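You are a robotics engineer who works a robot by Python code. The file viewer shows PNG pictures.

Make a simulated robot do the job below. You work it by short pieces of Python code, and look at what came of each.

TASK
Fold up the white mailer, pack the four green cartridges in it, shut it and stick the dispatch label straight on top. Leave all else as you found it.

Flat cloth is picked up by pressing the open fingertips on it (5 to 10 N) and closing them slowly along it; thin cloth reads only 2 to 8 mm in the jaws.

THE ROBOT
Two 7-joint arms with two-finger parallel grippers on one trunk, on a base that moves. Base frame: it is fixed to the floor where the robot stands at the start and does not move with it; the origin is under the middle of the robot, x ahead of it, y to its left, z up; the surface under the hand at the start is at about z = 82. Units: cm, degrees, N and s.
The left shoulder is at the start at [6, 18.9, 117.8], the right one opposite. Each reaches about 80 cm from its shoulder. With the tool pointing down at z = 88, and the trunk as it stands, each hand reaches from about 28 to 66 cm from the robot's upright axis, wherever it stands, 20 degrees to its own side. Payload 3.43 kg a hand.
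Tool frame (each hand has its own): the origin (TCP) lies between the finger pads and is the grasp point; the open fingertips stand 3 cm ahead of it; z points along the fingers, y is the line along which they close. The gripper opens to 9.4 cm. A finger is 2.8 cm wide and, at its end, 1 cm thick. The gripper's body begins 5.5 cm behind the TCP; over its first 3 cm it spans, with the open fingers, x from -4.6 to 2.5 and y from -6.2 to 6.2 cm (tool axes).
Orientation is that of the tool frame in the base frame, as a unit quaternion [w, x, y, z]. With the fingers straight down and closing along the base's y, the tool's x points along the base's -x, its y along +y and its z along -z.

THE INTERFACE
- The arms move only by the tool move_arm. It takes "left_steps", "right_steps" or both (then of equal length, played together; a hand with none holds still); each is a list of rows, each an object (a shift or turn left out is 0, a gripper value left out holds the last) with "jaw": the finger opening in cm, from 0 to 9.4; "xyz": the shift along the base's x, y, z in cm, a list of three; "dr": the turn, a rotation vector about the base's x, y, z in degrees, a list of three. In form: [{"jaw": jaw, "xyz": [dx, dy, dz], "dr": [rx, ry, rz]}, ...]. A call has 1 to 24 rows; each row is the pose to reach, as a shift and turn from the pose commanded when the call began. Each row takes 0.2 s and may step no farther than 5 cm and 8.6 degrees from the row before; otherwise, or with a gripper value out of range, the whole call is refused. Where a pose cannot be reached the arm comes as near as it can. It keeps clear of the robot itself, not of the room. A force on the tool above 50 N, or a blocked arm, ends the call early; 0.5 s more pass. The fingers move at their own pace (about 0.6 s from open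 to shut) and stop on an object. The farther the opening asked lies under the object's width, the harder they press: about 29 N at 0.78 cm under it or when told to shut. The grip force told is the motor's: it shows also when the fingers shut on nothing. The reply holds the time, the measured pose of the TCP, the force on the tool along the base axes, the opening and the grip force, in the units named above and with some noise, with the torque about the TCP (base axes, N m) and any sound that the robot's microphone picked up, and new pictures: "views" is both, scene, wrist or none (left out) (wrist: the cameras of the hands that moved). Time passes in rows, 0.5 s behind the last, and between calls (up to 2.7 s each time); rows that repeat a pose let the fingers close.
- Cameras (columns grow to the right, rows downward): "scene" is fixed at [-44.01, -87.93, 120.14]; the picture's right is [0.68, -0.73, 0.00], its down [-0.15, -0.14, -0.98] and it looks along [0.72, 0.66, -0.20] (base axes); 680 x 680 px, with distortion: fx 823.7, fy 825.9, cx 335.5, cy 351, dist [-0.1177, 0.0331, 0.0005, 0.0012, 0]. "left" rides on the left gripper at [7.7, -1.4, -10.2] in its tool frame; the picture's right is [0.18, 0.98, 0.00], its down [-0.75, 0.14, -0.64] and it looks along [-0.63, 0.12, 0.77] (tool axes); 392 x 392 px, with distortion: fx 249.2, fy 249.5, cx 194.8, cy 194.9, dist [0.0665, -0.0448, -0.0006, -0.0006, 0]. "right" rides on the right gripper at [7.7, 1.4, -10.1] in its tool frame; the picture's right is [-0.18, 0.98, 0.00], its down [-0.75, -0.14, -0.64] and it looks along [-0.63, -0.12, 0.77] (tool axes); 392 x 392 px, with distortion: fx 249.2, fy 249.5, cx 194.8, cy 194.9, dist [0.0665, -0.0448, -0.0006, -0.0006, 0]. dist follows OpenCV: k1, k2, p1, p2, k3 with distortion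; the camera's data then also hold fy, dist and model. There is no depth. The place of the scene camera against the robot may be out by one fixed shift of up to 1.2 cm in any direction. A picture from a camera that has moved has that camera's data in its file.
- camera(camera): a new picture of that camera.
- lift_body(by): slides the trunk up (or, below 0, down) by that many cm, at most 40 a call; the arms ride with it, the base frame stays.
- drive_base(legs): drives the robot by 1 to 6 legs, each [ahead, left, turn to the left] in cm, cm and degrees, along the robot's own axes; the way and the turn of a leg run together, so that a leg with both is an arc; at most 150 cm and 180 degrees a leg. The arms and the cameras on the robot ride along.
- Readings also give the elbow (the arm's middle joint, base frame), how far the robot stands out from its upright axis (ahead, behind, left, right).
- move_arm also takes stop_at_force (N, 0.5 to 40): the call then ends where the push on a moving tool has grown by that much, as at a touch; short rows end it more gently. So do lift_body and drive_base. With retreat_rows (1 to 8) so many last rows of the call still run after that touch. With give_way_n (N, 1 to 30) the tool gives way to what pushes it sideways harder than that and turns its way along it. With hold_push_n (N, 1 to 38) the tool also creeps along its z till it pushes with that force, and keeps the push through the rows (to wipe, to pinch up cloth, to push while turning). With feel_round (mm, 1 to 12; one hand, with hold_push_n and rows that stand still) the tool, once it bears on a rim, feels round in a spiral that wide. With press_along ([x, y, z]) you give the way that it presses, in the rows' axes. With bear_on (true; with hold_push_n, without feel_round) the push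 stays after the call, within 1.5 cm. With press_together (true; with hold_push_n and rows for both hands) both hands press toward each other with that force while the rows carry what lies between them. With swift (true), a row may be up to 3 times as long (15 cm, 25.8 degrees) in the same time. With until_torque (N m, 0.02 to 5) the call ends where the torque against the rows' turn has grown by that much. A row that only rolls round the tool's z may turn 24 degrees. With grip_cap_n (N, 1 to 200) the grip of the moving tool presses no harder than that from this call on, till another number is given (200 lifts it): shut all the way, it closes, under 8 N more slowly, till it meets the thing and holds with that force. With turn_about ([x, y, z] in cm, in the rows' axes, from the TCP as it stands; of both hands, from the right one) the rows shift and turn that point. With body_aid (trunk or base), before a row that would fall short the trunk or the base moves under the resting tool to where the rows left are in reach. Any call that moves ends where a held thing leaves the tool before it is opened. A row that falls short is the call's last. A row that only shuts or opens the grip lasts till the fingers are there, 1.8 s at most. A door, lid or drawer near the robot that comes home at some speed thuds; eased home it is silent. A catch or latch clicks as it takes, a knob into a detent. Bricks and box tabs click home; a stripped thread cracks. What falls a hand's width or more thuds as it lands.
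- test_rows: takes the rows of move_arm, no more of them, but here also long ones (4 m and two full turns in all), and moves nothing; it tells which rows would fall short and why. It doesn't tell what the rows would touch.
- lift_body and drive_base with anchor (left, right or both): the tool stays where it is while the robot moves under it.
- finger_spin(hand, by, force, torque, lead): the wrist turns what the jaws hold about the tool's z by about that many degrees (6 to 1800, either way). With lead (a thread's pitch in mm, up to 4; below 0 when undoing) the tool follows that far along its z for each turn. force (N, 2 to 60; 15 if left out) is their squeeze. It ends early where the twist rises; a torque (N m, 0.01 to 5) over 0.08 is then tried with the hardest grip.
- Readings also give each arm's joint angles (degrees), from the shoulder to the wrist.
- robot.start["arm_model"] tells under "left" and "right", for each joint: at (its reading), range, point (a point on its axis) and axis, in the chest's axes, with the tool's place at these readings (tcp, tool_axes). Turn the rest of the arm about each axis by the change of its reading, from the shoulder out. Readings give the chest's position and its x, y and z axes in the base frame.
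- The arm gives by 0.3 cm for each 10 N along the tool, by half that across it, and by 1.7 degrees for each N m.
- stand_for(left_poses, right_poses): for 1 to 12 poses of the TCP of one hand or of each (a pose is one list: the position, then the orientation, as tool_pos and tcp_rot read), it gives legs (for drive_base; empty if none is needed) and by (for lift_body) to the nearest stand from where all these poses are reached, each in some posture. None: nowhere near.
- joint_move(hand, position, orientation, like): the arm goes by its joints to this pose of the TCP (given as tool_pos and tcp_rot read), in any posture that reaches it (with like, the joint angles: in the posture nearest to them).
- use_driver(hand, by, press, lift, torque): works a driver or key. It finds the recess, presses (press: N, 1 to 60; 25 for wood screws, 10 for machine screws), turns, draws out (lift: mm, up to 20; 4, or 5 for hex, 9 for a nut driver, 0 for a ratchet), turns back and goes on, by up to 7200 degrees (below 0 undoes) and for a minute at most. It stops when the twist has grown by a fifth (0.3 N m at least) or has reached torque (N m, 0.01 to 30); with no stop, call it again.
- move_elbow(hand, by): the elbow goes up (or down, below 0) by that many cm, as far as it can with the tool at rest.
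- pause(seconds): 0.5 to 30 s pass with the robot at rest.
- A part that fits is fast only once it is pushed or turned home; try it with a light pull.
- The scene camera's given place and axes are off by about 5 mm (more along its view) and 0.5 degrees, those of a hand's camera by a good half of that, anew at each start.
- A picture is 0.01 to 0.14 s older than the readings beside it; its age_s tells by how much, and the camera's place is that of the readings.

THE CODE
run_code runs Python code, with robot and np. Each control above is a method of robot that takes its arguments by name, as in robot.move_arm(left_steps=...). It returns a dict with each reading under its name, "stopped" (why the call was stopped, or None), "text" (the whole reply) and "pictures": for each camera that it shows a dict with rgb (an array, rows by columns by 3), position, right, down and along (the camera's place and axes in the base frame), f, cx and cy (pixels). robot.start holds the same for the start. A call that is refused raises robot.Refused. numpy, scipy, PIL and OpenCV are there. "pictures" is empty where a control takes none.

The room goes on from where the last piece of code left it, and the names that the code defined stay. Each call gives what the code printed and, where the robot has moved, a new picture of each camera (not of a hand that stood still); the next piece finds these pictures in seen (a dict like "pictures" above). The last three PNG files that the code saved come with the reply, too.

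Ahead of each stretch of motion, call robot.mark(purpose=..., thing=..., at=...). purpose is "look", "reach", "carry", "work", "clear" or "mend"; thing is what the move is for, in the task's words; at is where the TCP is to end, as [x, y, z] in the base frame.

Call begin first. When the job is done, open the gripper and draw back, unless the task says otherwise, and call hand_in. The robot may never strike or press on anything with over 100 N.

Request:
begin()

```text
The code runs in /workdir/runs/start0.
time_s: 0.0
left_tool_pos: [32.81, 42.53, 100.0]
left_tcp_rot: [-0.001, 0.0, 1.0, -0.001]
left_wrist_force: [0.2, 0.4, 0.0]
left_ft_torque: [0.01, 0.02, 0.02]
left_opening: 9.39
left_grip_force: 0.0
left_joint angles: [41.4, 15.4, 31.6, 100.3, 0.0, 32.7, -41.4]
left_elbow: [19.6, 31.11, 141.35]
right_tool_pos: [31.68, -43.86, 100.06]
right_tcp_rot: [0.0, 0.0, 1.0, 0.0]
right_wrist_force: [0.4, -0.4, 0.0]
right_ft_torque: [0.01, -0.02, 0.03]
right_opening: 9.38
right_grip_force: 0.1
right_joint angles: [44.5, 17.8, 26.8, 103.4, 0.0, 32.0, -44.5]
right_elbow: [19.34, -31.77, 141.66]
trunk travel left (down, up): [-75.0, 24.0]
robot x, y, heading: [-0.09, 0.04, 0.0]
stands out: [38.4, 23.0, 48.7, 50.1]
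chest position: [0.1, 0.02, 117.7]
chest axes: [[1.0, 0.0, -0.001], [0.0, 1.0, 0.0], [0.001, 0.0, 1.0]]
at 0 s; pictures: scene, right, left
```

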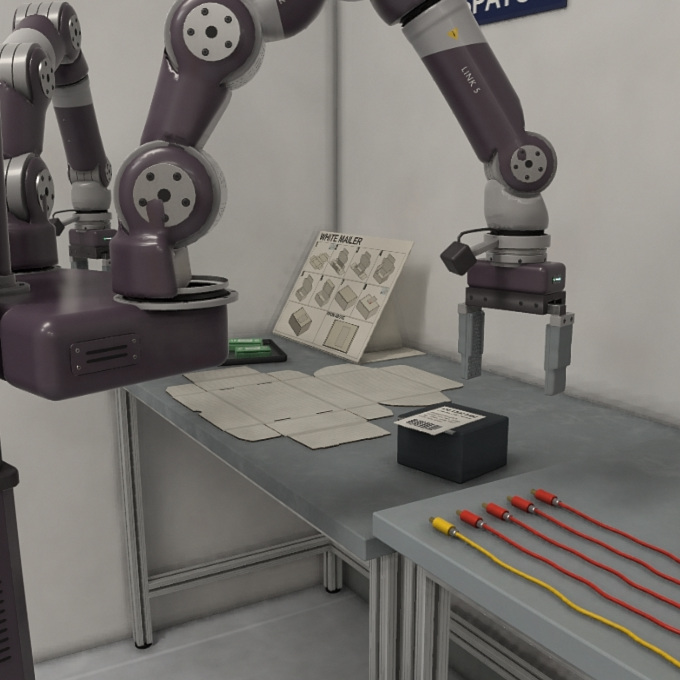

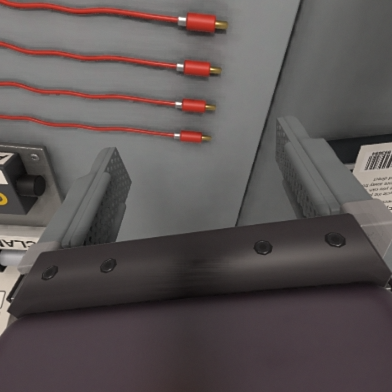

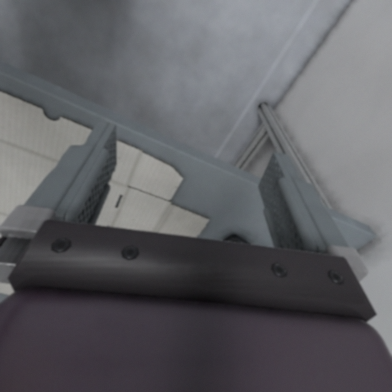

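```python
from PIL import Image
import cv2, os
print(robot.start.keys())
pics = robot.start['pictures']
for k,v in pics.items():
    print(k, {a:(b if a!='rgb' else b.shape) for a,b in v.items()})
print(robot.start['arm_model'])
print(robot.start['text'])
sc = pics['scene']['rgb']
def crop(img, x0,y0,x1,y1, s, name):
    im = Image.fromarray(img[y0:y1,x0:x1]).resize((int((x1-x0)*s),int((y1-y0)*s)), Image.LANCZOS)
    im.save(name)
crop(sc,260,220,430,375,6,'card.png')
crop(sc,150,320,520,500,3.5,'blank.png')
```

```text
dict_keys(['stopped', 'text', 'time_s', 'left_tool_pos', 'left_tcp_rot', 'left_wrist_force', 'left_ft_torque', 'left_opening', 'left_grip_force', 'left_joint angles', 'left_elbow', 'right_tool_pos', 'right_tcp_rot', 'right_wrist_force', 'right_ft_torque', 'right_opening', 'right_grip_force', 'right_joint angles', 'right_elbow', 'trunk travel left (down, up)', 'robot x, y, heading', 'stands out', 'chest position', 'chest axes', 'pictures', 'arm_model'])
scene {'position': array([-44.01, -87.93, 120.14]), 'right': array([ 0.6783, -0.7347,  0.    ]), 'down': array([-0.1497, -0.1382, -0.979 ]), 'along': array([ 0.7193,  0.6641, -0.2037]), 'f': 823.7, 'cx': 335.5, 'cy': 351.0, 'fy': 825.9, 'dist': array([-0.1177,  0.0331,  0.0005,  0.0012,  0.    ]), 'model': 'radial', 'age_s': 0.048, 'rgb': (680, 680, 3)}
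right {'position': array([ 23.79, -42.46, 110.34]), 'right': array([ 0.1844,  0.9828, -0.0012]), 'down': array([ 0.7558, -0.141 ,  0.6395]), 'along': array([ 0.6283, -0.1188, -0.7689]), 'f': 249.2, 'cx': 194.8, 'cy': 194.9, 'fy': 249.5, 'dist': array([ 0.0665, -0.0448, -0.0006, -0.0006,  0.    ]), 'model': 'radial', 'age_s': 0.023, 'rgb': (392, 392, 3)}
left {'position': array([ 25.16,  41.2 , 109.99]), 'right': array([-0.1841,  0.9829,  0.0022]), 'down': array([0.7536, 0.1397, 0.6423]), 'along': array([ 0.631 ,  0.1199, -0.7665]), 'f': 249.2, 'cx': 194.8, 'cy': 194.9, 'fy': 249.5, 'dist': array([ 0.0665, -0.0448, -0.0006, -0.0006,  0.    ]), 'model': 'radial', 'age_s': 0.042, 'rgb': (392, 392, 3)}
{'left': {'at': [41.43, 15.39, 31.57, 100.3, -0.01, 32.74, -41.42], 'range': [[-129.0, 129.0], [-18.0, 155.0], [-26.0, 95.0], [2.0, 147.0], [-164.0, 164.0], [-115.0, 55.0], [-172.0, 172.0]], 'point': [[5.89, 18.89, -9.95], [5.88, 18.89, 0.05], [9.02, 21.68, 15.36], [19.49, 30.92, 23.67], [25.19, 35.95, 18.27], [32.67, 42.53, 2.81], [32.67, 42.53, -4.19]], 'axis': [[-0.001, 0.0, 1.0], [-0.6617, 0.7498, -0.0007], [-0.6617, 0.7498, -0.0007], [-0.6617, 0.7498, -0.0007], [-0.4064, -0.3579, 0.8407], [-0.6616, 0.7499, -0.0006], [-0.001, 0.0, 1.0]], 'slides': [False, False, False, False, False, False, False], 'tcp': [32.69, 42.53, -17.69], 'tool_axes': [[-1.0, 0.0, -0.001], [0.0, 1.0, 0.0], [0.001, 0.0, -1.0]]}, 'right': {'at': [44.51, 17.78, 26.81, 103.43, -0.01, 31.98, -44.5], 'range': [[-129.0, 129.0], [-18.0, 155.0], [-26.0, 95.0], [2.0, 147.0], [-164.0, 164.0], [-115.0, 55.0], [-172.0, 172.0]], 'point': [[5.89, -18.88, -9.95], [5.88, -18.88, 0.05], [9.32, -22.28, 15.17], [19.02, -31.82, 24.05], [24.39, -37.1, 18.55], [31.36, -43.92, 2.96], [31.36, -43.93, -4.04]], 'axis': [[0.001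, 0.0, -1.0], [0.701, 0.7131, 0.0007], [0.701, 0.7131, 0.0007], [0.701, 0.7131, 0.0007], [0.3785, -0.3713, -0.8479], [0.7009, 0.7132, 0.0006], [0.001, -0.0001, -1.0]], 'slides': [False, False, False, False, False, False, False], 'tcp': [31.38, -43.93, -17.54], 'tool_axes': [[-1.0, 0.0, -0.001], [0.0, 1.0, -0.0001], [0.001, -0.0001, -1.0]]}}
time_s: 0.0
left_tool_pos: [32.81, 42.53, 100.0]
left_tcp_rot: [-0.001, 0.0, 1.0, -0.001]
left_wrist_force: [0.2, 0.4, 0.0]
left_ft_torque: [0.01, 0.02, 0.02]
left_opening: 9.39
left_grip_force: 0.0
left_joint angles: [41.4, 15.4, 31.6, 100.3, 0.0, 32.7, -41.4]
left_elbow: [19.6, 31.11, 141.35]
right_tool_pos: [31.68, -43.86, 100.06]
right_tcp_rot: [0.0, 0.0, 1.0, 0.0]
right_wrist_force: [0.4, -0.4, 0.0]
right_ft_torque: [0.01, -0.02, 0.03]
right_opening: 9.38
right_grip_force: 0.1
right_joint angles: [44.5, 17.8, 26.8, 103.4, 0.0, 32.0, -44.5]
right_elbow: [19.34, -31.77, 141.66]
trunk travel left (down, up): [-75.0, 24.0]
robot x, y, heading: [-0.09, 0.04, 0.0]
stands out: [38.4, 23.0, 48.7, 50.1]
chest position: [0.1, 0.02, 117.7]
chest axes: [[1.0, 0.0, -0.001], [0.0, 1.0, 0.0], [0.001, 0.0, 1.0]]
at 0 s; pictures: card.png, blank.png
```

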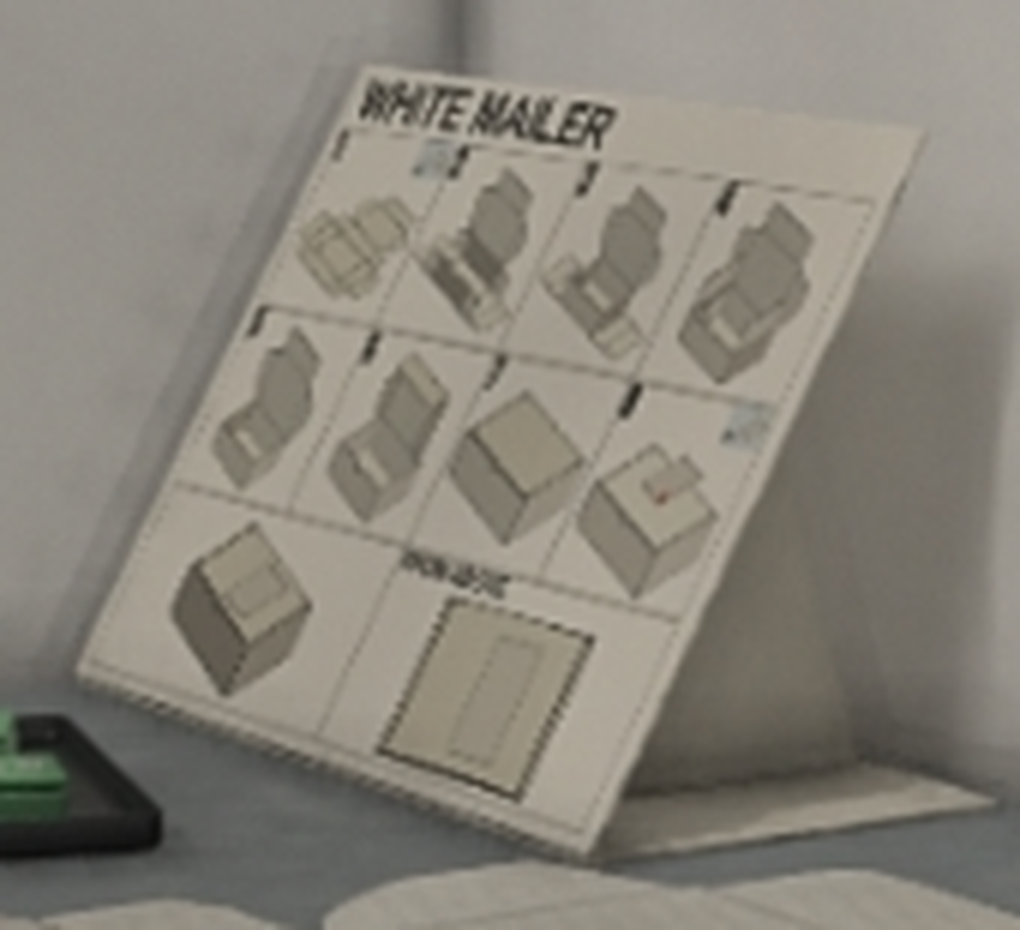

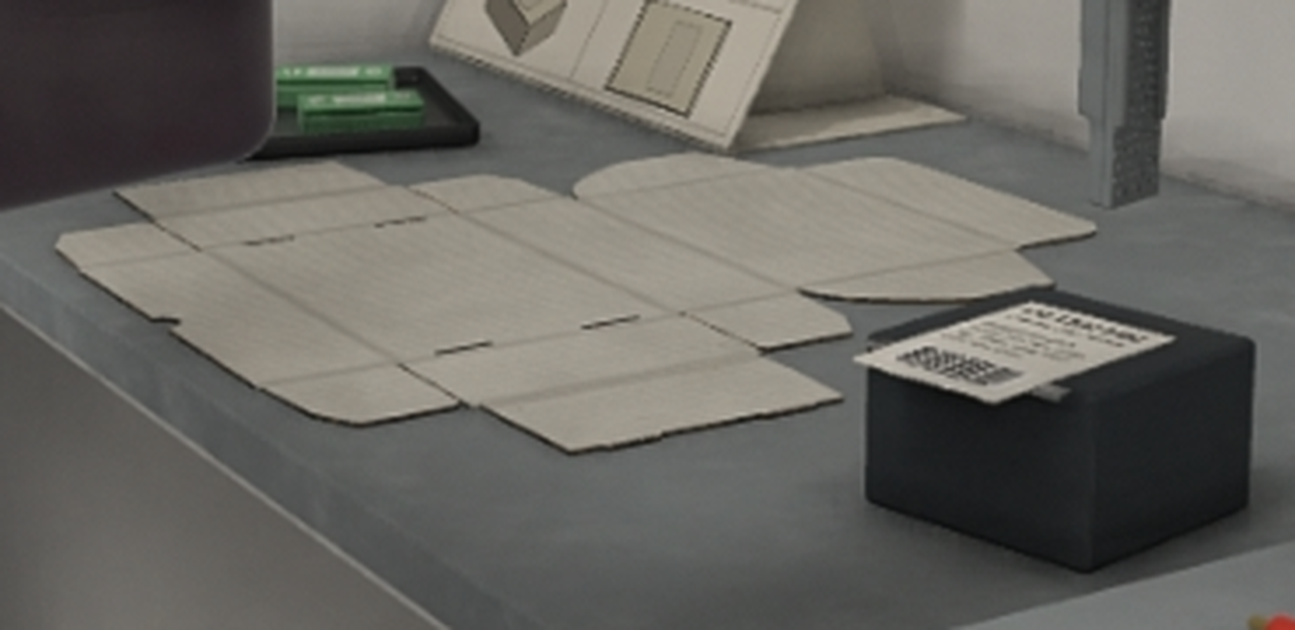

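```python
from scipy.spatial.transform import Rotation as Rot
def K(p): return np.array([[p['f'],0,p['cx']],[0,p['fy'],p['cy']],[0,0,1.]])
def Rm(p):
    R=np.array([p['right'],p['down'],p['along']],float)
    u,s,vt=np.linalg.svd(R); return u@vt
def proj(p,P):
    P=np.atleast_2d(np.array(P,float))
    c=(P-p['position'])@Rm(p).T
    x=c[:,0]/c[:,2]; y=c[:,1]/c[:,2]
    k1,k2,p1,p2,k3=p['dist']; r2=x*x+y*y
    d=1+k1*r2+k2*r2**2+k3*r2**3
    xd=x*d+2*p1*x*y+p2*(r2+2*x*x); yd=y*d+p1*(r2+2*y*y)+2*p2*x*y
    out=np.stack([xd*p['f']+p['cx'],yd*p['fy']+p['cy']],1)
    out[(c[:,2]<=0)|(r2>1.8)]=-1000
    return out
def ray(p,uv):
    uv=np.array(uv,float).reshape(-1,1,2)
    n=cv2.undistortPointsIter(uv,K(p),np.array(p['dist']),None,None,(3,50,1e-9)).reshape(-1,2)
    d=np.c_[n,np.ones(len(n))]@Rm(p)
    return d/np.linalg.norm(d,axis=1,keepdims=True)
def onz(p,uv,z):
    d=ray(p,uv); t=(z-p['position'][2])/d[:,2]
    return p['position']+d*t[:,None]
def avgpic(cam,n=8):
    ps=[robot.camera(camera=cam)['pictures'][cam] for i in range(n)]
    p=dict(ps[-1]); p['rgb']=np.mean([q['rgb'].astype(float) for q in ps],0).round().astype(np.uint8)
    for k in ['position','right','down','along']: p[k]=np.mean([q[k] for q in ps],0)
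    return p
def rect(p,z,x0,x1,y0,y1,s=15,name=None,grid=5,gain=1.0):
    # picture: up=+x, left=+y
    H=int((x1-x0)*s); W=int((y1-y0)*s)
    xs=x1-(np.arange(H)+.5)/s; ys=y1-(np.arange(W)+.5)/s
    X,Y=np.meshgrid(xs,ys,indexing='ij')
    uv=proj(p,np.c_[X.ravel(),Y.ravel(),np.full(X.size,z)]).reshape(H,W,2).astype(np.float32)
    im=cv2.remap(p['rgb'],uv[...,0],uv[...,1],cv2.INTER_CUBIC)
    im=np.clip(im.astype(float)*gain,0,255).astype(np.uint8)
    if grid:
        for x in np.arange(np.ceil(x0/grid)*grid,x1,grid):
            r=int((x1-x)*s); cv2.line(im,(0,r),(12,r),(255,255,0),1); cv2.putText(im,'%g'%x,(14,r+4),0,0.4,(255,255,0),1)
            for y in np.arange(np.ceil(y0/grid)*grid,y1,grid):
                c=int((y1-y)*s); cv2.drawMarker(im,(c,r),(255,0,0),cv2.MARKER_CROSS,5,1)
        for y in np.arange(np.ceil(y0/grid)*grid,y1,grid):
            c=int((y1-y)*s); cv2.putText(im,'%g'%y,(c-8,12),0,0.4,(255,255,0),1)
    if name: Image.fromarray(im).save(name)
    return im
S0=avgpic('scene',10); L0=avgpic('left',6); R0=avgpic('right',6)
rect(S0,82,10,85,-45,65,11,'r_scene.png',gain=1.3)
rect(L0,82,10,60,10,65,15,'r_left.png',gain=1.2)
rect(R0,82,10,60,-70,-15,15,'r_right.png',gain=1.2)
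```

```text
at 0 s; pictures: r_scene.png, r_left.png, r_right.png
```

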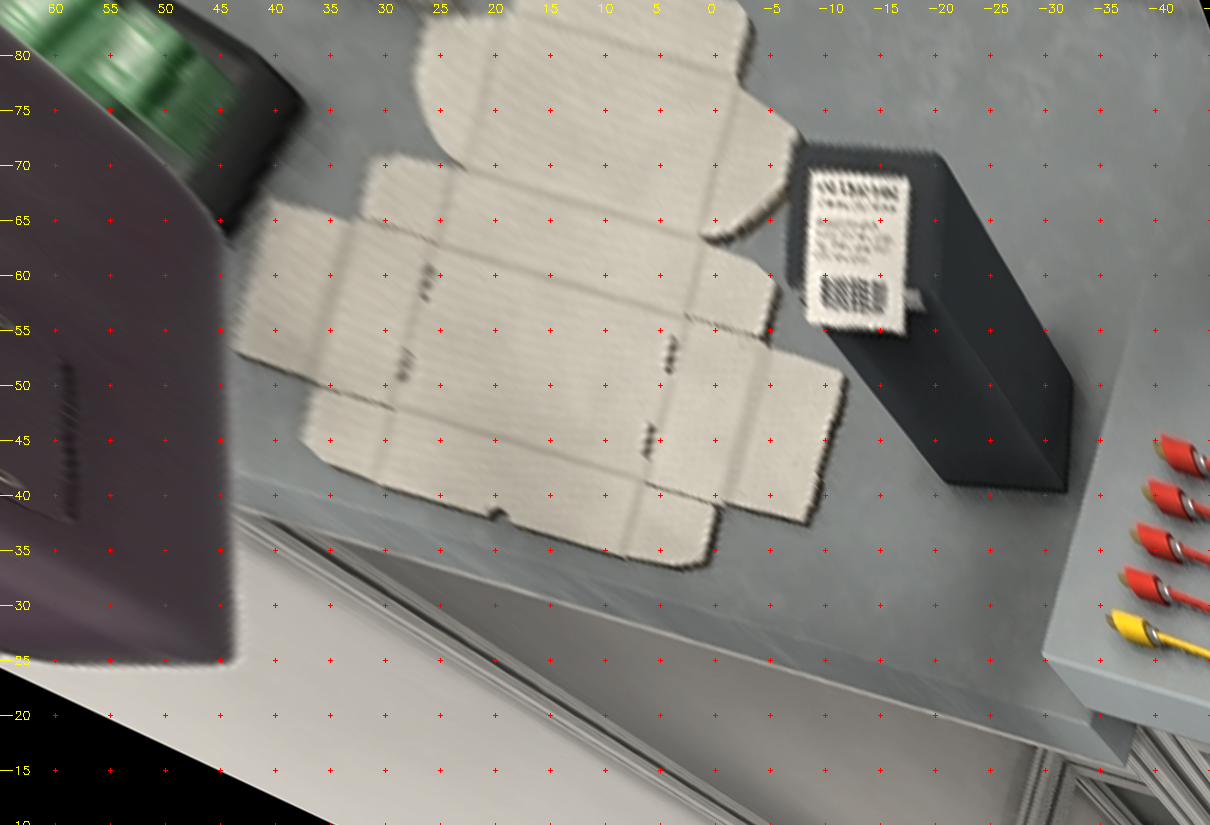

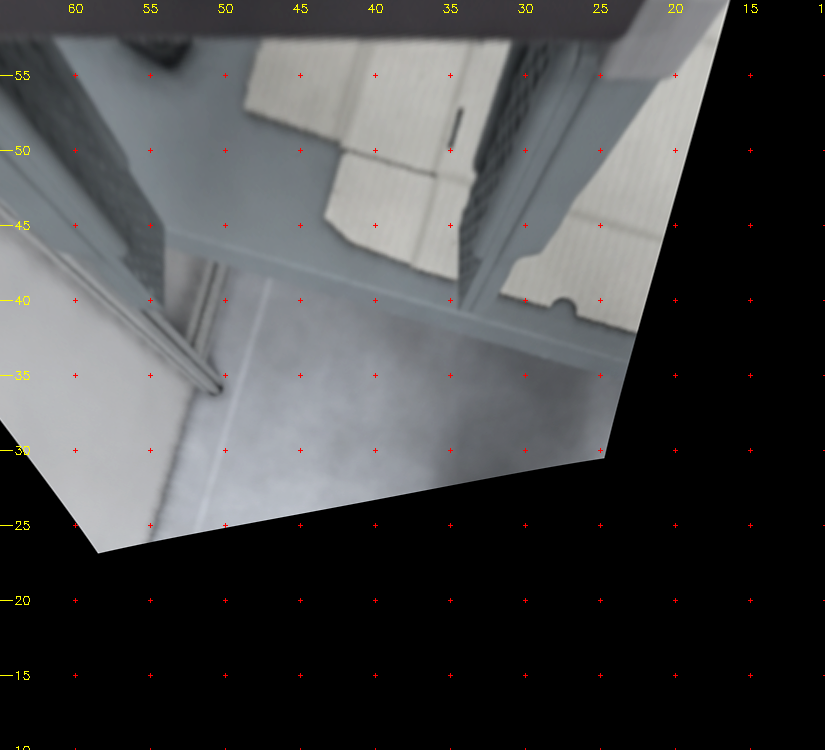

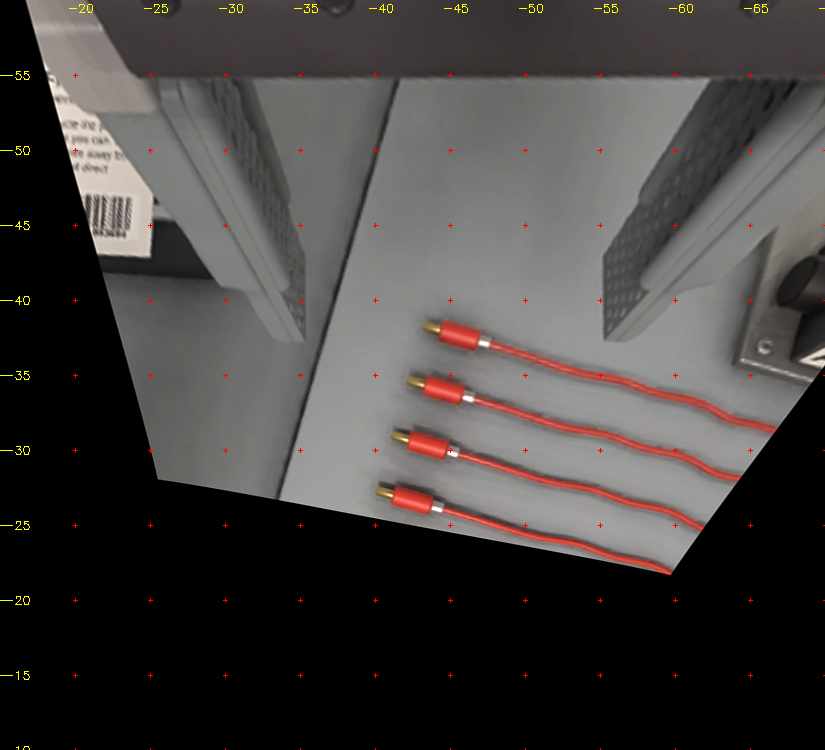

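```python
def zoom(p,x0,y0,x1,y1,s,name,step=10,gain=1.0,pts=None,lines=None):
    img=p['rgb'] if isinstance(p,dict) else p
    M=np.array([[1/s,0,x0],[0,1/s,y0]],float)
    im=cv2.warpAffine(img,M,(int((x1-x0)*s),int((y1-y0)*s)),flags=cv2.INTER_CUBIC|cv2.WARP_INVERSE_MAP)
    im=np.clip(im.astype(float)*gain,0,255).astype(np.uint8)
    if step:
        for x in range(int(np.ceil(x0/step)*step),int(x1),step):
            c=int((x-x0)*s); cv2.line(im,(c,0),(c,6),(255,255,0),1); cv2.putText(im,str(x),(c-10,18),0,0.35,(255,255,0),1)
        for y in range(int(np.ceil(y0/step)*step),int(y1),step):
            r=int((y-y0)*s); cv2.line(im,(0,r),(6,r),(255,255,0),1); cv2.putText(im,str(y),(8,r+4),0,0.35,(255,255,0),1)
    if pts is not None:
        for u,v in proj(p,pts):
            cv2.drawMarker(im,(int(round((u-x0)*s)),int(round((v-y0)*s))),(255,0,0),cv2.MARKER_CROSS,9,1)
    if lines is not None:
        for L in lines:
            L=np.array(L,float)
            Q=np.concatenate([np.linspace(L[i],L[i+1],8) for i in range(len(L)-1)])
            uv=proj(p,Q); ok=uv[:,0]>-999
            q=((uv[ok]-[x0,y0])*s*16).round().astype(np.int32)
            if len(q)>1: cv2.polylines(im,[q],False,(255,0,0),1,cv2.LINE_AA,4)
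    if name: Image.fromarray(im).save(name)
    return im
zoom(S0,160,350,320,450,8,'a.png',gain=1.3)
zoom(S0,300,350,470,460,8,'b.png',gain=1.3)
zoom(L0,0,80,250,260,5,'c.png',gain=1.2)
```

```text
at 0 s; pictures: a.png, b.png, c.png
```

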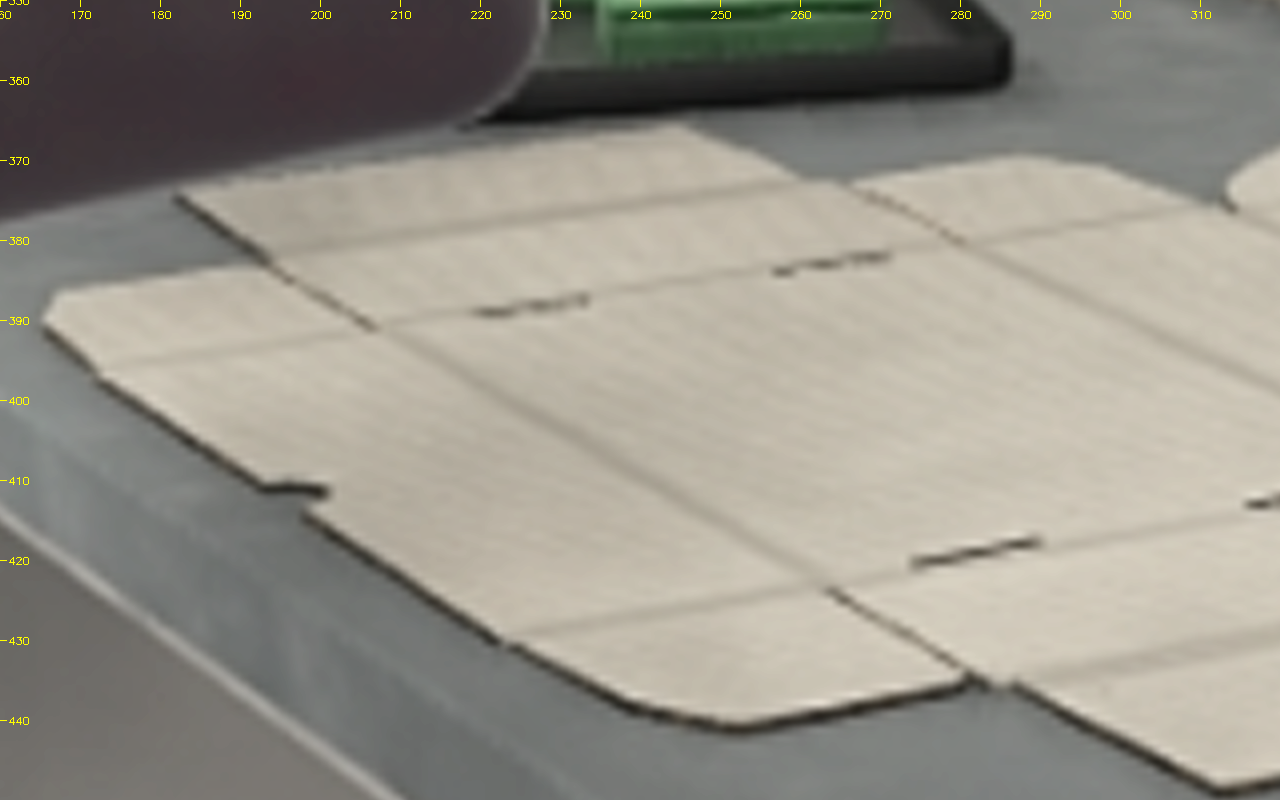

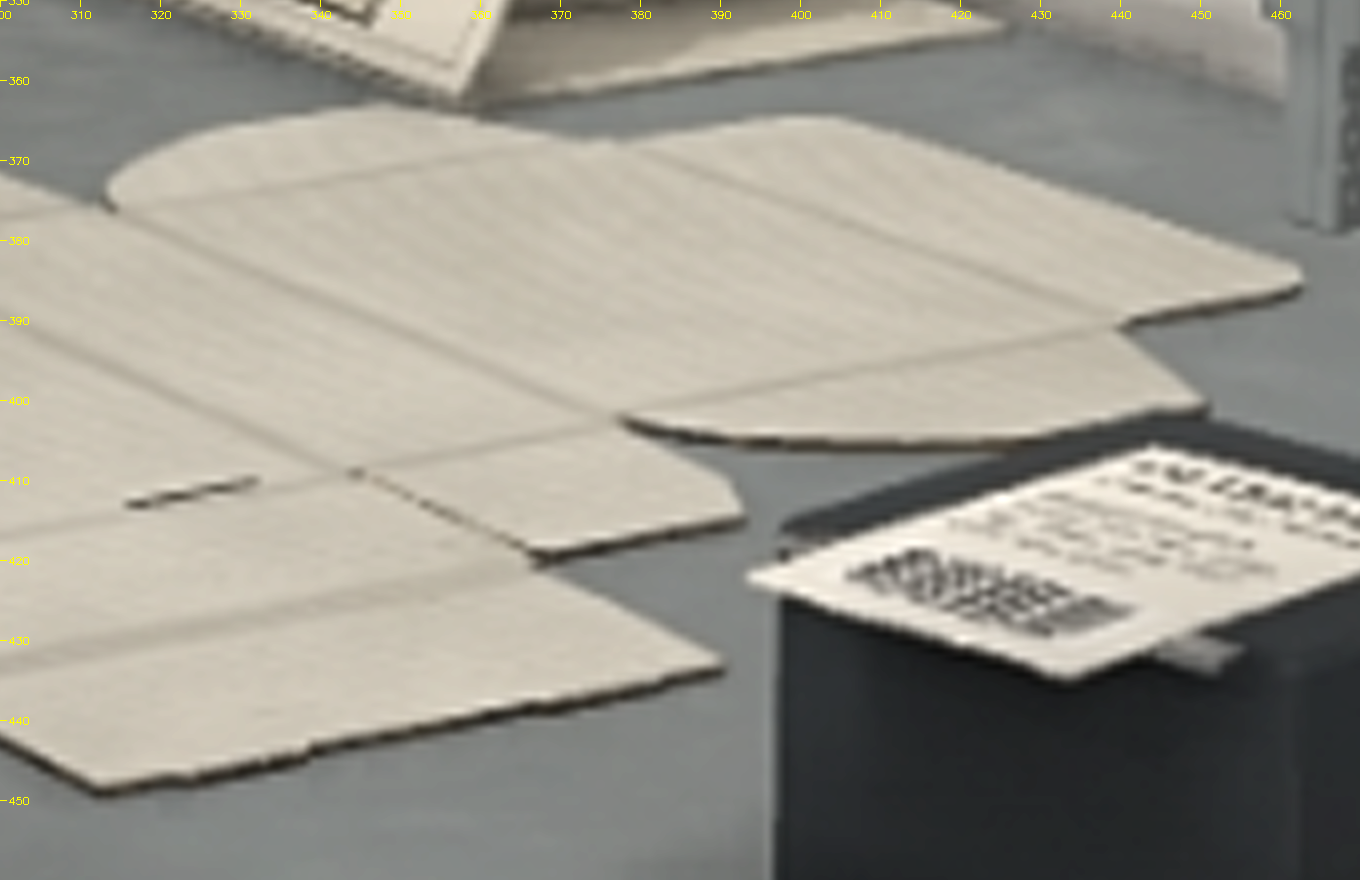

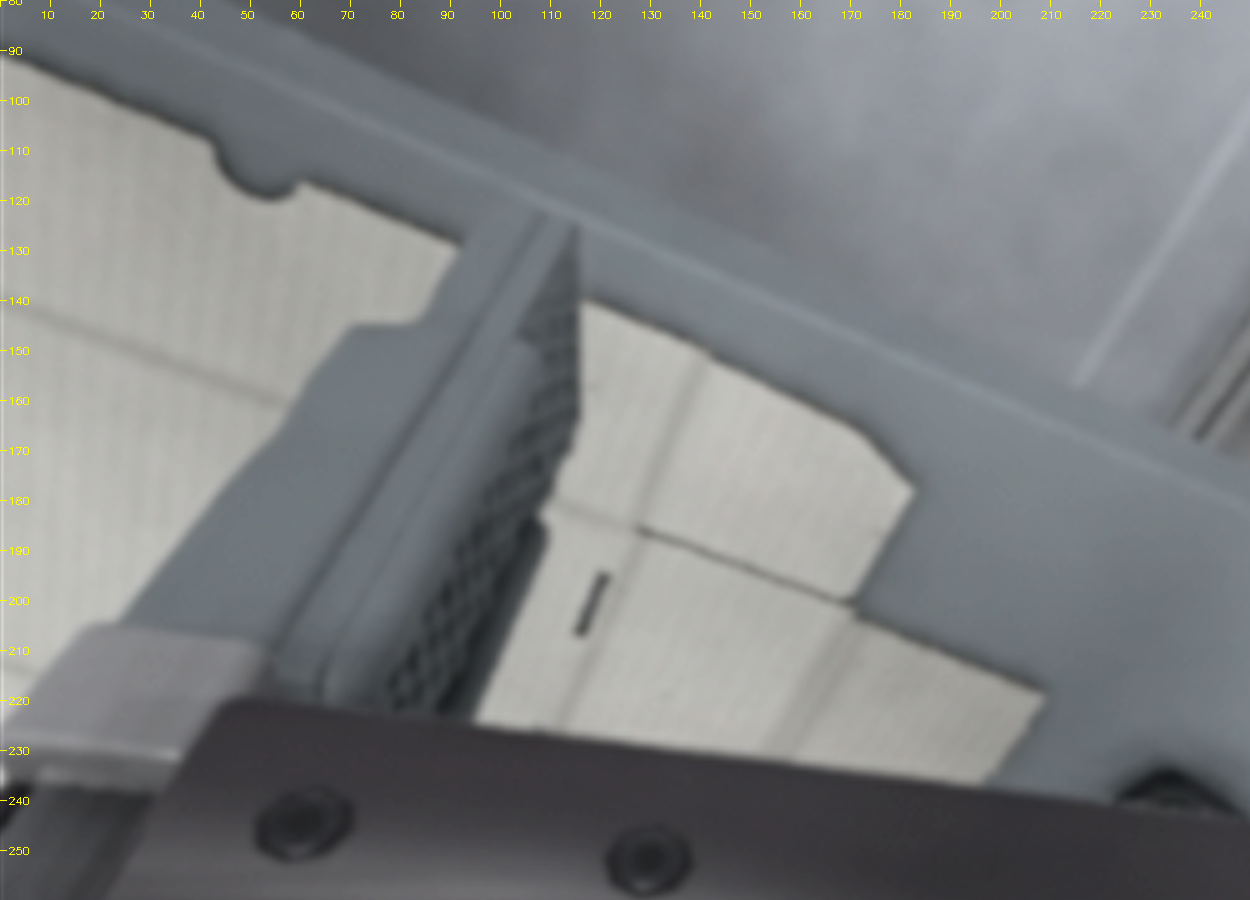

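```python
def tri(obs):
    A=np.zeros((3,3)); b=np.zeros(3); rs=[]
    for p,uv in obs:
        d=ray(p,uv)[0]; M=np.eye(3)-np.outer(d,d); A+=M; b+=M@p['position']; rs.append((M,p['position']))
    X=np.linalg.solve(A,b)
    return X,[np.linalg.norm(M@(X-o)) for M,o in rs]
np.set_printoptions(precision=2,suppress=True,linewidth=150)
pairs={'cornerFL':((207,390.8),(127.5,185.5)),'slotF0':((219.5,389),(121,194.5)),'slotF1':((233.5,387.3),(116,207)),
'innerL':((182,373.8),(209,219.3)),'earch':((165.5,389.5),(172,166.3)),'earch2':((167,386.5),(183,178)),'notchR':((198,413.5),(42.5,108.5)),'notchL':((192.5,410),(60,116.3)),'wallFL':((172.5,396),(141.5,150.5))}
for k,(a,b) in pairs.items():
    print(k,tri([(S0,a),(L0,b)]))
zoom(S0,380,380,680,600,4,'a.png',gain=1.3)
zoom(R0,100,0,392,260,4,'b.png',gain=1.0)
zoom(S0,420,160,600,410,5,'c.png',gain=1.3)
```

```text
cornerFL (array([51.42, 35.  , 79.65]), [np.float64(1.0252274264983157), np.float64(1.0252274264983412)])
slotF0 (array([53.62, 33.96, 79.66]), [np.float64(1.1435787141843756), np.float64(1.1435787141843559)])
slotF1 (array([56.58, 33.15, 79.58]), [np.float64(1.099346184669487), np.float64(1.0993461846694796)])
innerL (array([56.05, 49.1 , 79.99]), [np.float64(0.9830683290519402), np.float64(0.9830683290519447)])
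earch (array([46.24, 41.36, 79.96]), [np.float64(0.9068060366915897), np.float64(0.9068060366915967)])
earch2 (array([48.03, 43.28, 79.9 ]), [np.float64(0.8741922751625714), np.float64(0.8741922751625737)])
notchR (array([41.16, 24.64, 79.45]), [np.float64(0.9154682166604476), np.float64(0.9154682166604561)])
notchL (array([41.61, 26.71, 79.64]), [np.float64(0.8444731854661123), np.float64(0.8444731854660866)])
wallFL (array([44.59, 36.87, 79.77]), [np.float64(0.9311579646221485), np.float64(0.9311579646221662)])
at 0 s; pictures: a.png, b.png, c.png
```

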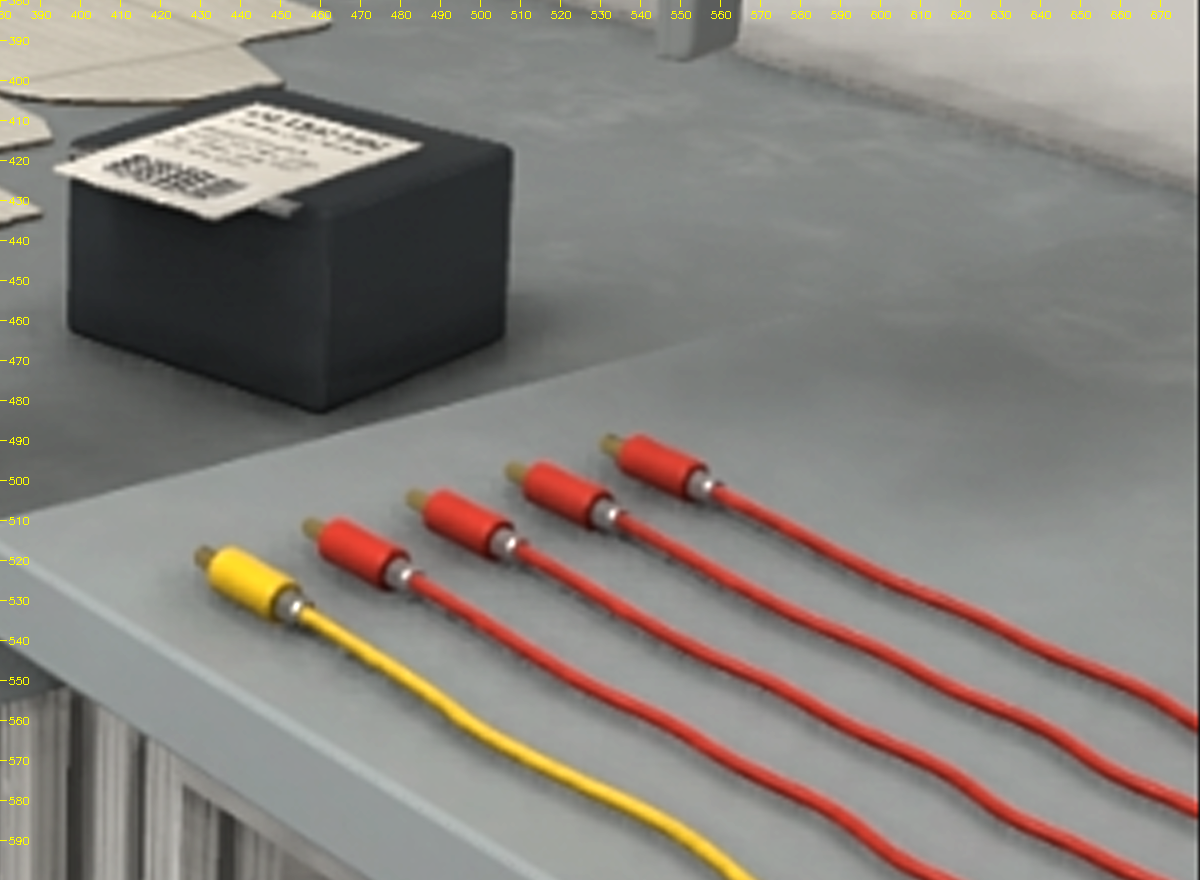

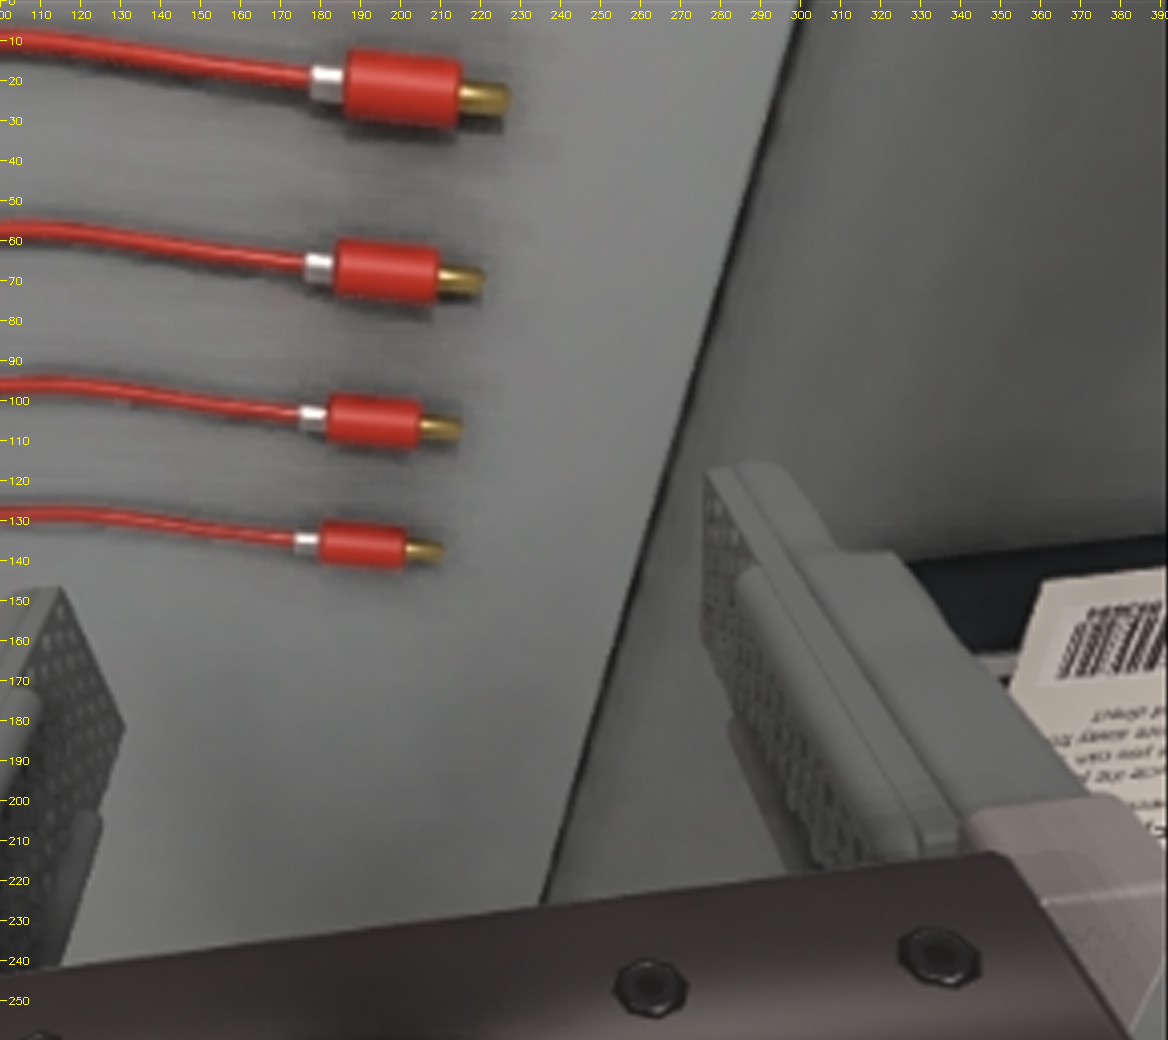

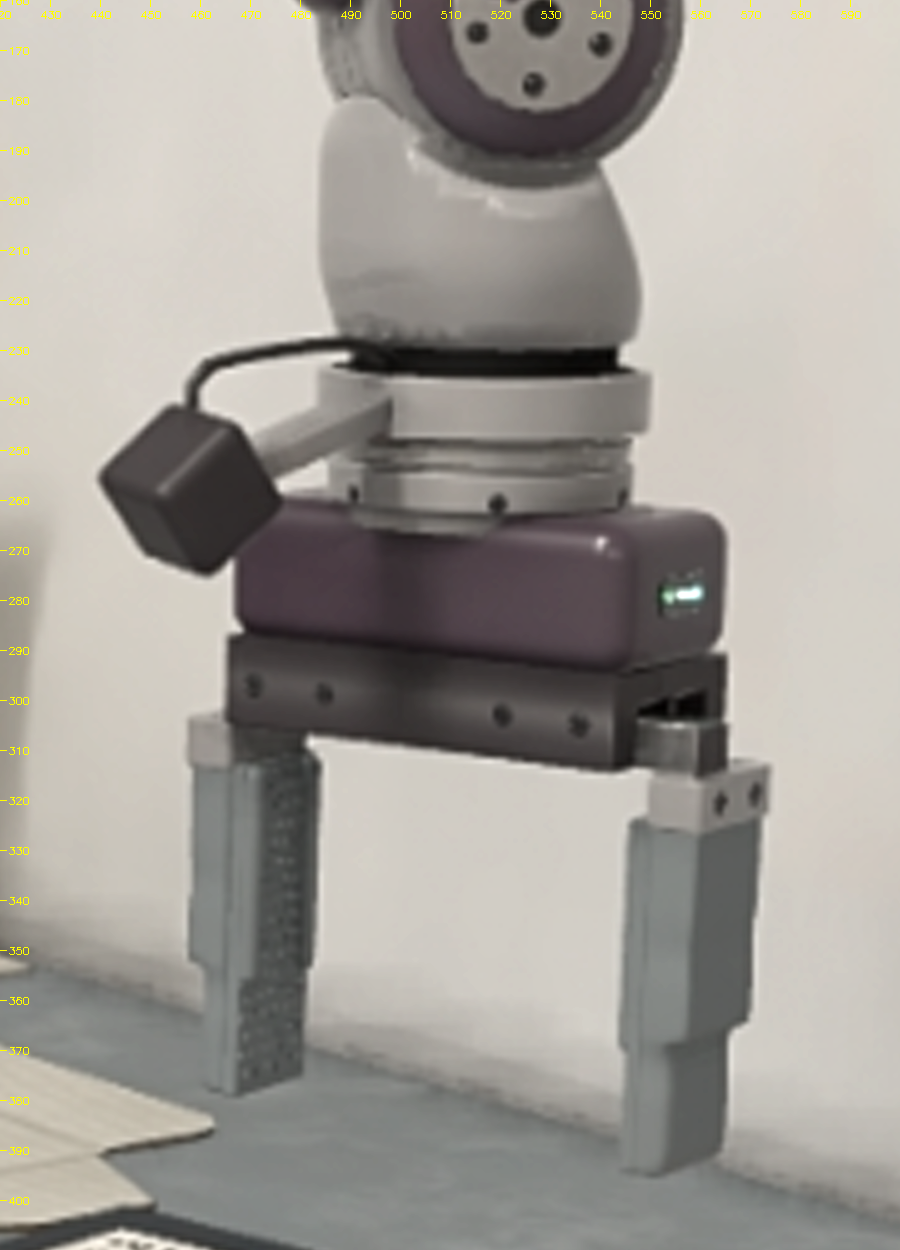

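```python
from scipy.optimize import least_squares
def adj(p,d):
    q=dict(p); R=Rot.from_rotvec(np.radians(d[3:6])).as_matrix()
    q['position']=p['position']+d[:3]
    for k in ['right','down','along']: q[k]=R@p[k]
    return q
pairsR={'p1':((456,510),(227,25)),'p2':((481.5,503),(221,70)),'p3':((506.5,496),(215,107.5)),'p4':((530,489.5),(210.5,137.8)),
'q1':((483,525),(178,20)),'q2':((509.5,517),(176,66.5)),'q3':((534.5,509.5),(175,104)),'q4':((558.5,502),(173.7,135.5)),'lab':((434,435),(360.5,145.3))}
tR=np.array([31.68,-43.86,100.06])
def res(x):
    s=adj(S0,x[:6]); l=adj(L0,x[6:12]); r=adj(R0,x[12:18]); w=x[18]; zt=x[19]; zz=x[20]
    out=[x[:3]/0.9,x[3:6]/0.4,x[6:9]/0.25,x[9:12]/0.25,x[12:15]/0.25,x[15:18]/0.25,[(zz-3)/0.1]]
    i=21
    for k,(a,b) in pairs.items():
        P=np.r_[x[i:i+2],zt]; i+=2
        out+= [(proj(s,P)[0]-a)/0.7,(proj(l,P)[0]-b)/0.7]
    for k,(a,b) in pairsR.items():
        P=x[i:i+3]; i+=3
        out+= [(proj(s,P)[0]-a)/0.8,(proj(r,P)[0]-b)/0.8]
    F=[tR+[-w,4.69,-zz],tR+[w,4.69,-zz],tR+[-w,-4.69,-zz],tR+[w,-4.69,-zz]]
    out+=[(proj(s,F[:3])-[(467.3,379),(480.3,375),(544,393.7)]).ravel()/1.0]
    out+=[(proj(r,F)-[(277,117.5),(275.3,159),(115,146.5),(131.5,181.5)]).ravel()/1.5]
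    return np.concatenate([np.ravel(o) for o in out])
x0=np.r_[np.zeros(18),1.1,80,3,np.concatenate([tri([(S0,a),(L0,b)])[0][:2] for a,b in pairs.values()]),np.concatenate([tri([(S0,a),(R0,b)])[0] for a,b in pairsR.values()])]
sol=least_squares(res,x0,loss='soft_l1')
print(sol.x[:21]); print(np.abs(sol.fun).max(), np.sqrt((sol.fun**2).mean())); print(sol.x[21:39].reshape(-1,2)); print(sol.x[39:].reshape(-1,3))
dS=sol.x[:6].copy(); ZT=sol.x[19]
S0c=adj(S0,dS)
rect(S0c,ZT,25,110,-35,75,11,'r_scene.png',gain=1.3);
```

```text
[ 0.13 -0.44 -0.61 -0.28  0.6   0.19  0.12 -0.05  0.11 -0.08 -0.1   0.05  0.2  -0.06  0.06 -0.01 -0.06 -0.09  1.33 77.87  3.02]
1.5026281645278363 0.3288642954014074
[[51.96 35.02]
 [54.17 33.98]
 [57.13 33.15]
 [57.09 49.84]
 [46.9  41.67]
 [48.74 43.67]
 [41.3  24.23]
 [41.87 26.31]
 [45.04 36.92]]
[[ 27.44 -40.22  82.78]
 [ 31.02 -41.19  82.76]
 [ 34.62 -42.28  82.79]
 [ 38.15 -43.32  82.8 ]
 [ 26.27 -44.52  82.66]
 [ 29.88 -45.58  82.7 ]
 [ 33.48 -46.59  82.69]
 [ 37.08 -47.63  82.73]
 [ 40.9  -27.17  85.36]]
at 0 s; pictures: r_scene.png
```

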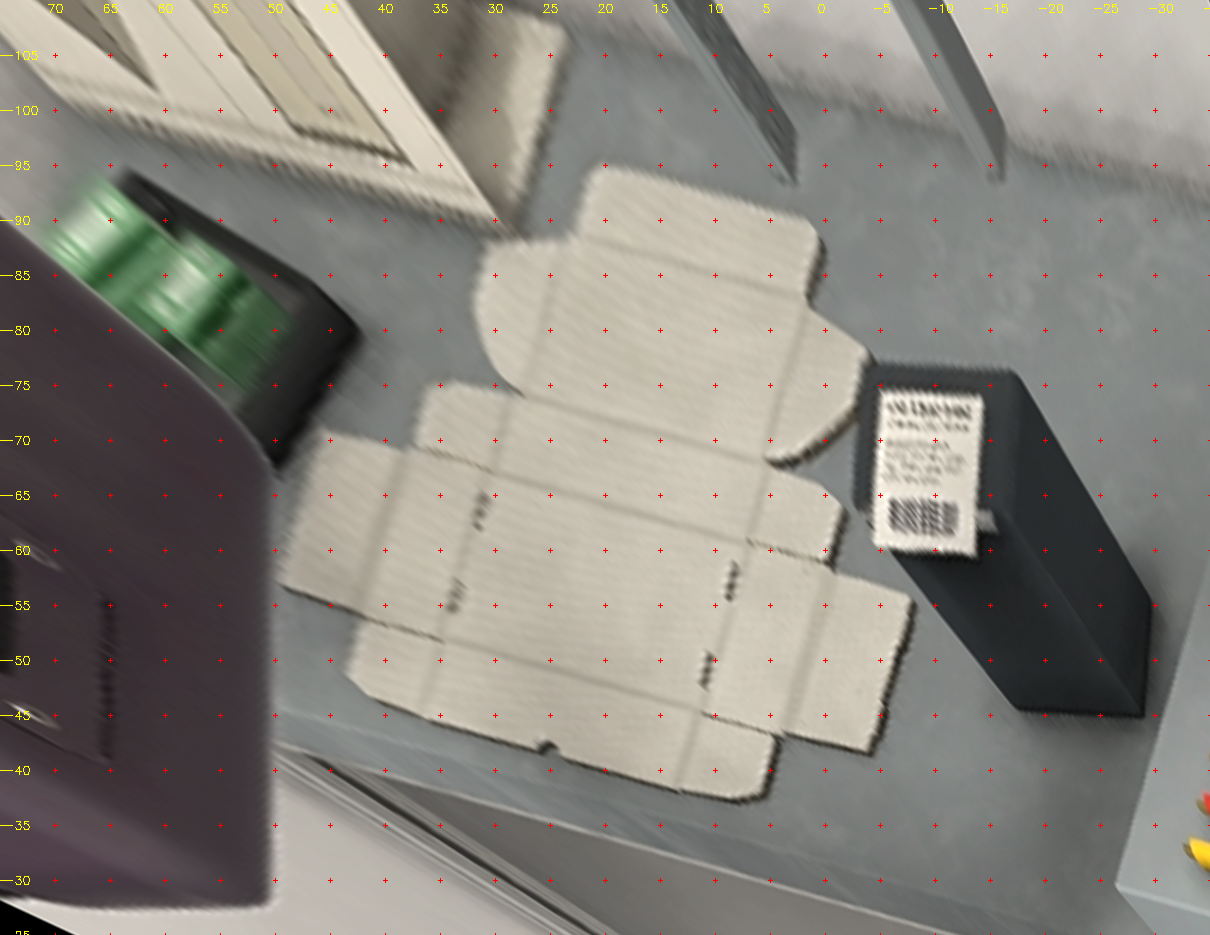

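```python
C=onz(S0c,[(207,390.8),(263,423.2),(343.5,408.7),(281,380.3)],ZT); print(C)
ctr=C.mean(0); ev=(C[0]-C[1]+C[3]-C[2])/2; eu=(C[3]-C[0]+C[2]-C[1])/2
print(ctr,np.linalg.norm(ev),np.linalg.norm(eu),np.degrees(np.arctan2(eu[1],eu[0])),np.degrees(np.arctan2(ev[1],ev[0]))-90)
class Fr:
    def __init__(s,o,a): s.o=np.array(o,float); s.a=a; s.R=Rot.from_euler('z',a,degrees=True).as_matrix()
    def w(s,P): return np.array(P,float)@s.R.T+s.o
    def l(s,P): return (np.array(P,float)-s.o)@s.R
    def cam(s,p):
        q=dict(p); q['position']=s.l(p['position'])
        for k in ['right','down','along']: q[k]=p[k]@s.R
        return q
B=Fr([ctr[0],ctr[1],ZT-0.15],-16)
print('wall-floor',B.l(onz(L0,[(283,97),(320,50),(350,5)],0)))
print('leg',B.l(onz(L0,[(262,104)],0)))
print('table edge',B.l(onz(L0,[(30,88),(200,158),(330,220),(376,238)],ZT-0.15)))
print('robot',B.l([0,0,0]))
print('label block',B.l(onz(S0c,[(397,463),(460,483),(506,464)],ZT-0.15)))
rect(B.cam(S0c),0.15,-22,42,-32,32,17,'a.png',gain=1.3)
rect(B.cam(L0),0.15,-22,10,-10,45,20,'b.png',gain=1.2);
zoom(L0,150,0,392,280,4,'c.png',gain=1.2);
```

```text
[[51.94 34.99 77.87]
 [45.21 11.37 77.87]
 [60.77  7.14 77.87]
 [67.28 30.27 77.87]]
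[56.3  20.94 77.87] 24.29629497760731 16.087429595160245 -16.126439748569002 -15.812653384887327
wall-floor [[-19.02  61.76 -77.72]
 [-38.98  62.92 -77.72]
 [-54.03  62.2  -77.72]]
leg [[-12.67  55.51 -77.72]]
table edge [[-17.59  -2.51   0.  ]
 [-18.18  20.53   0.  ]
 [-17.02  47.74   0.  ]
 [-17.28  59.27   0.  ]]
robot [-48.35 -35.65 -77.72]
label block [[  0.29 -39.65   0.  ]
 [  3.03 -50.73   0.  ]
 [ 13.51 -48.51   0.  ]]
at 0 s; pictures: a.png, b.png, c.png
```

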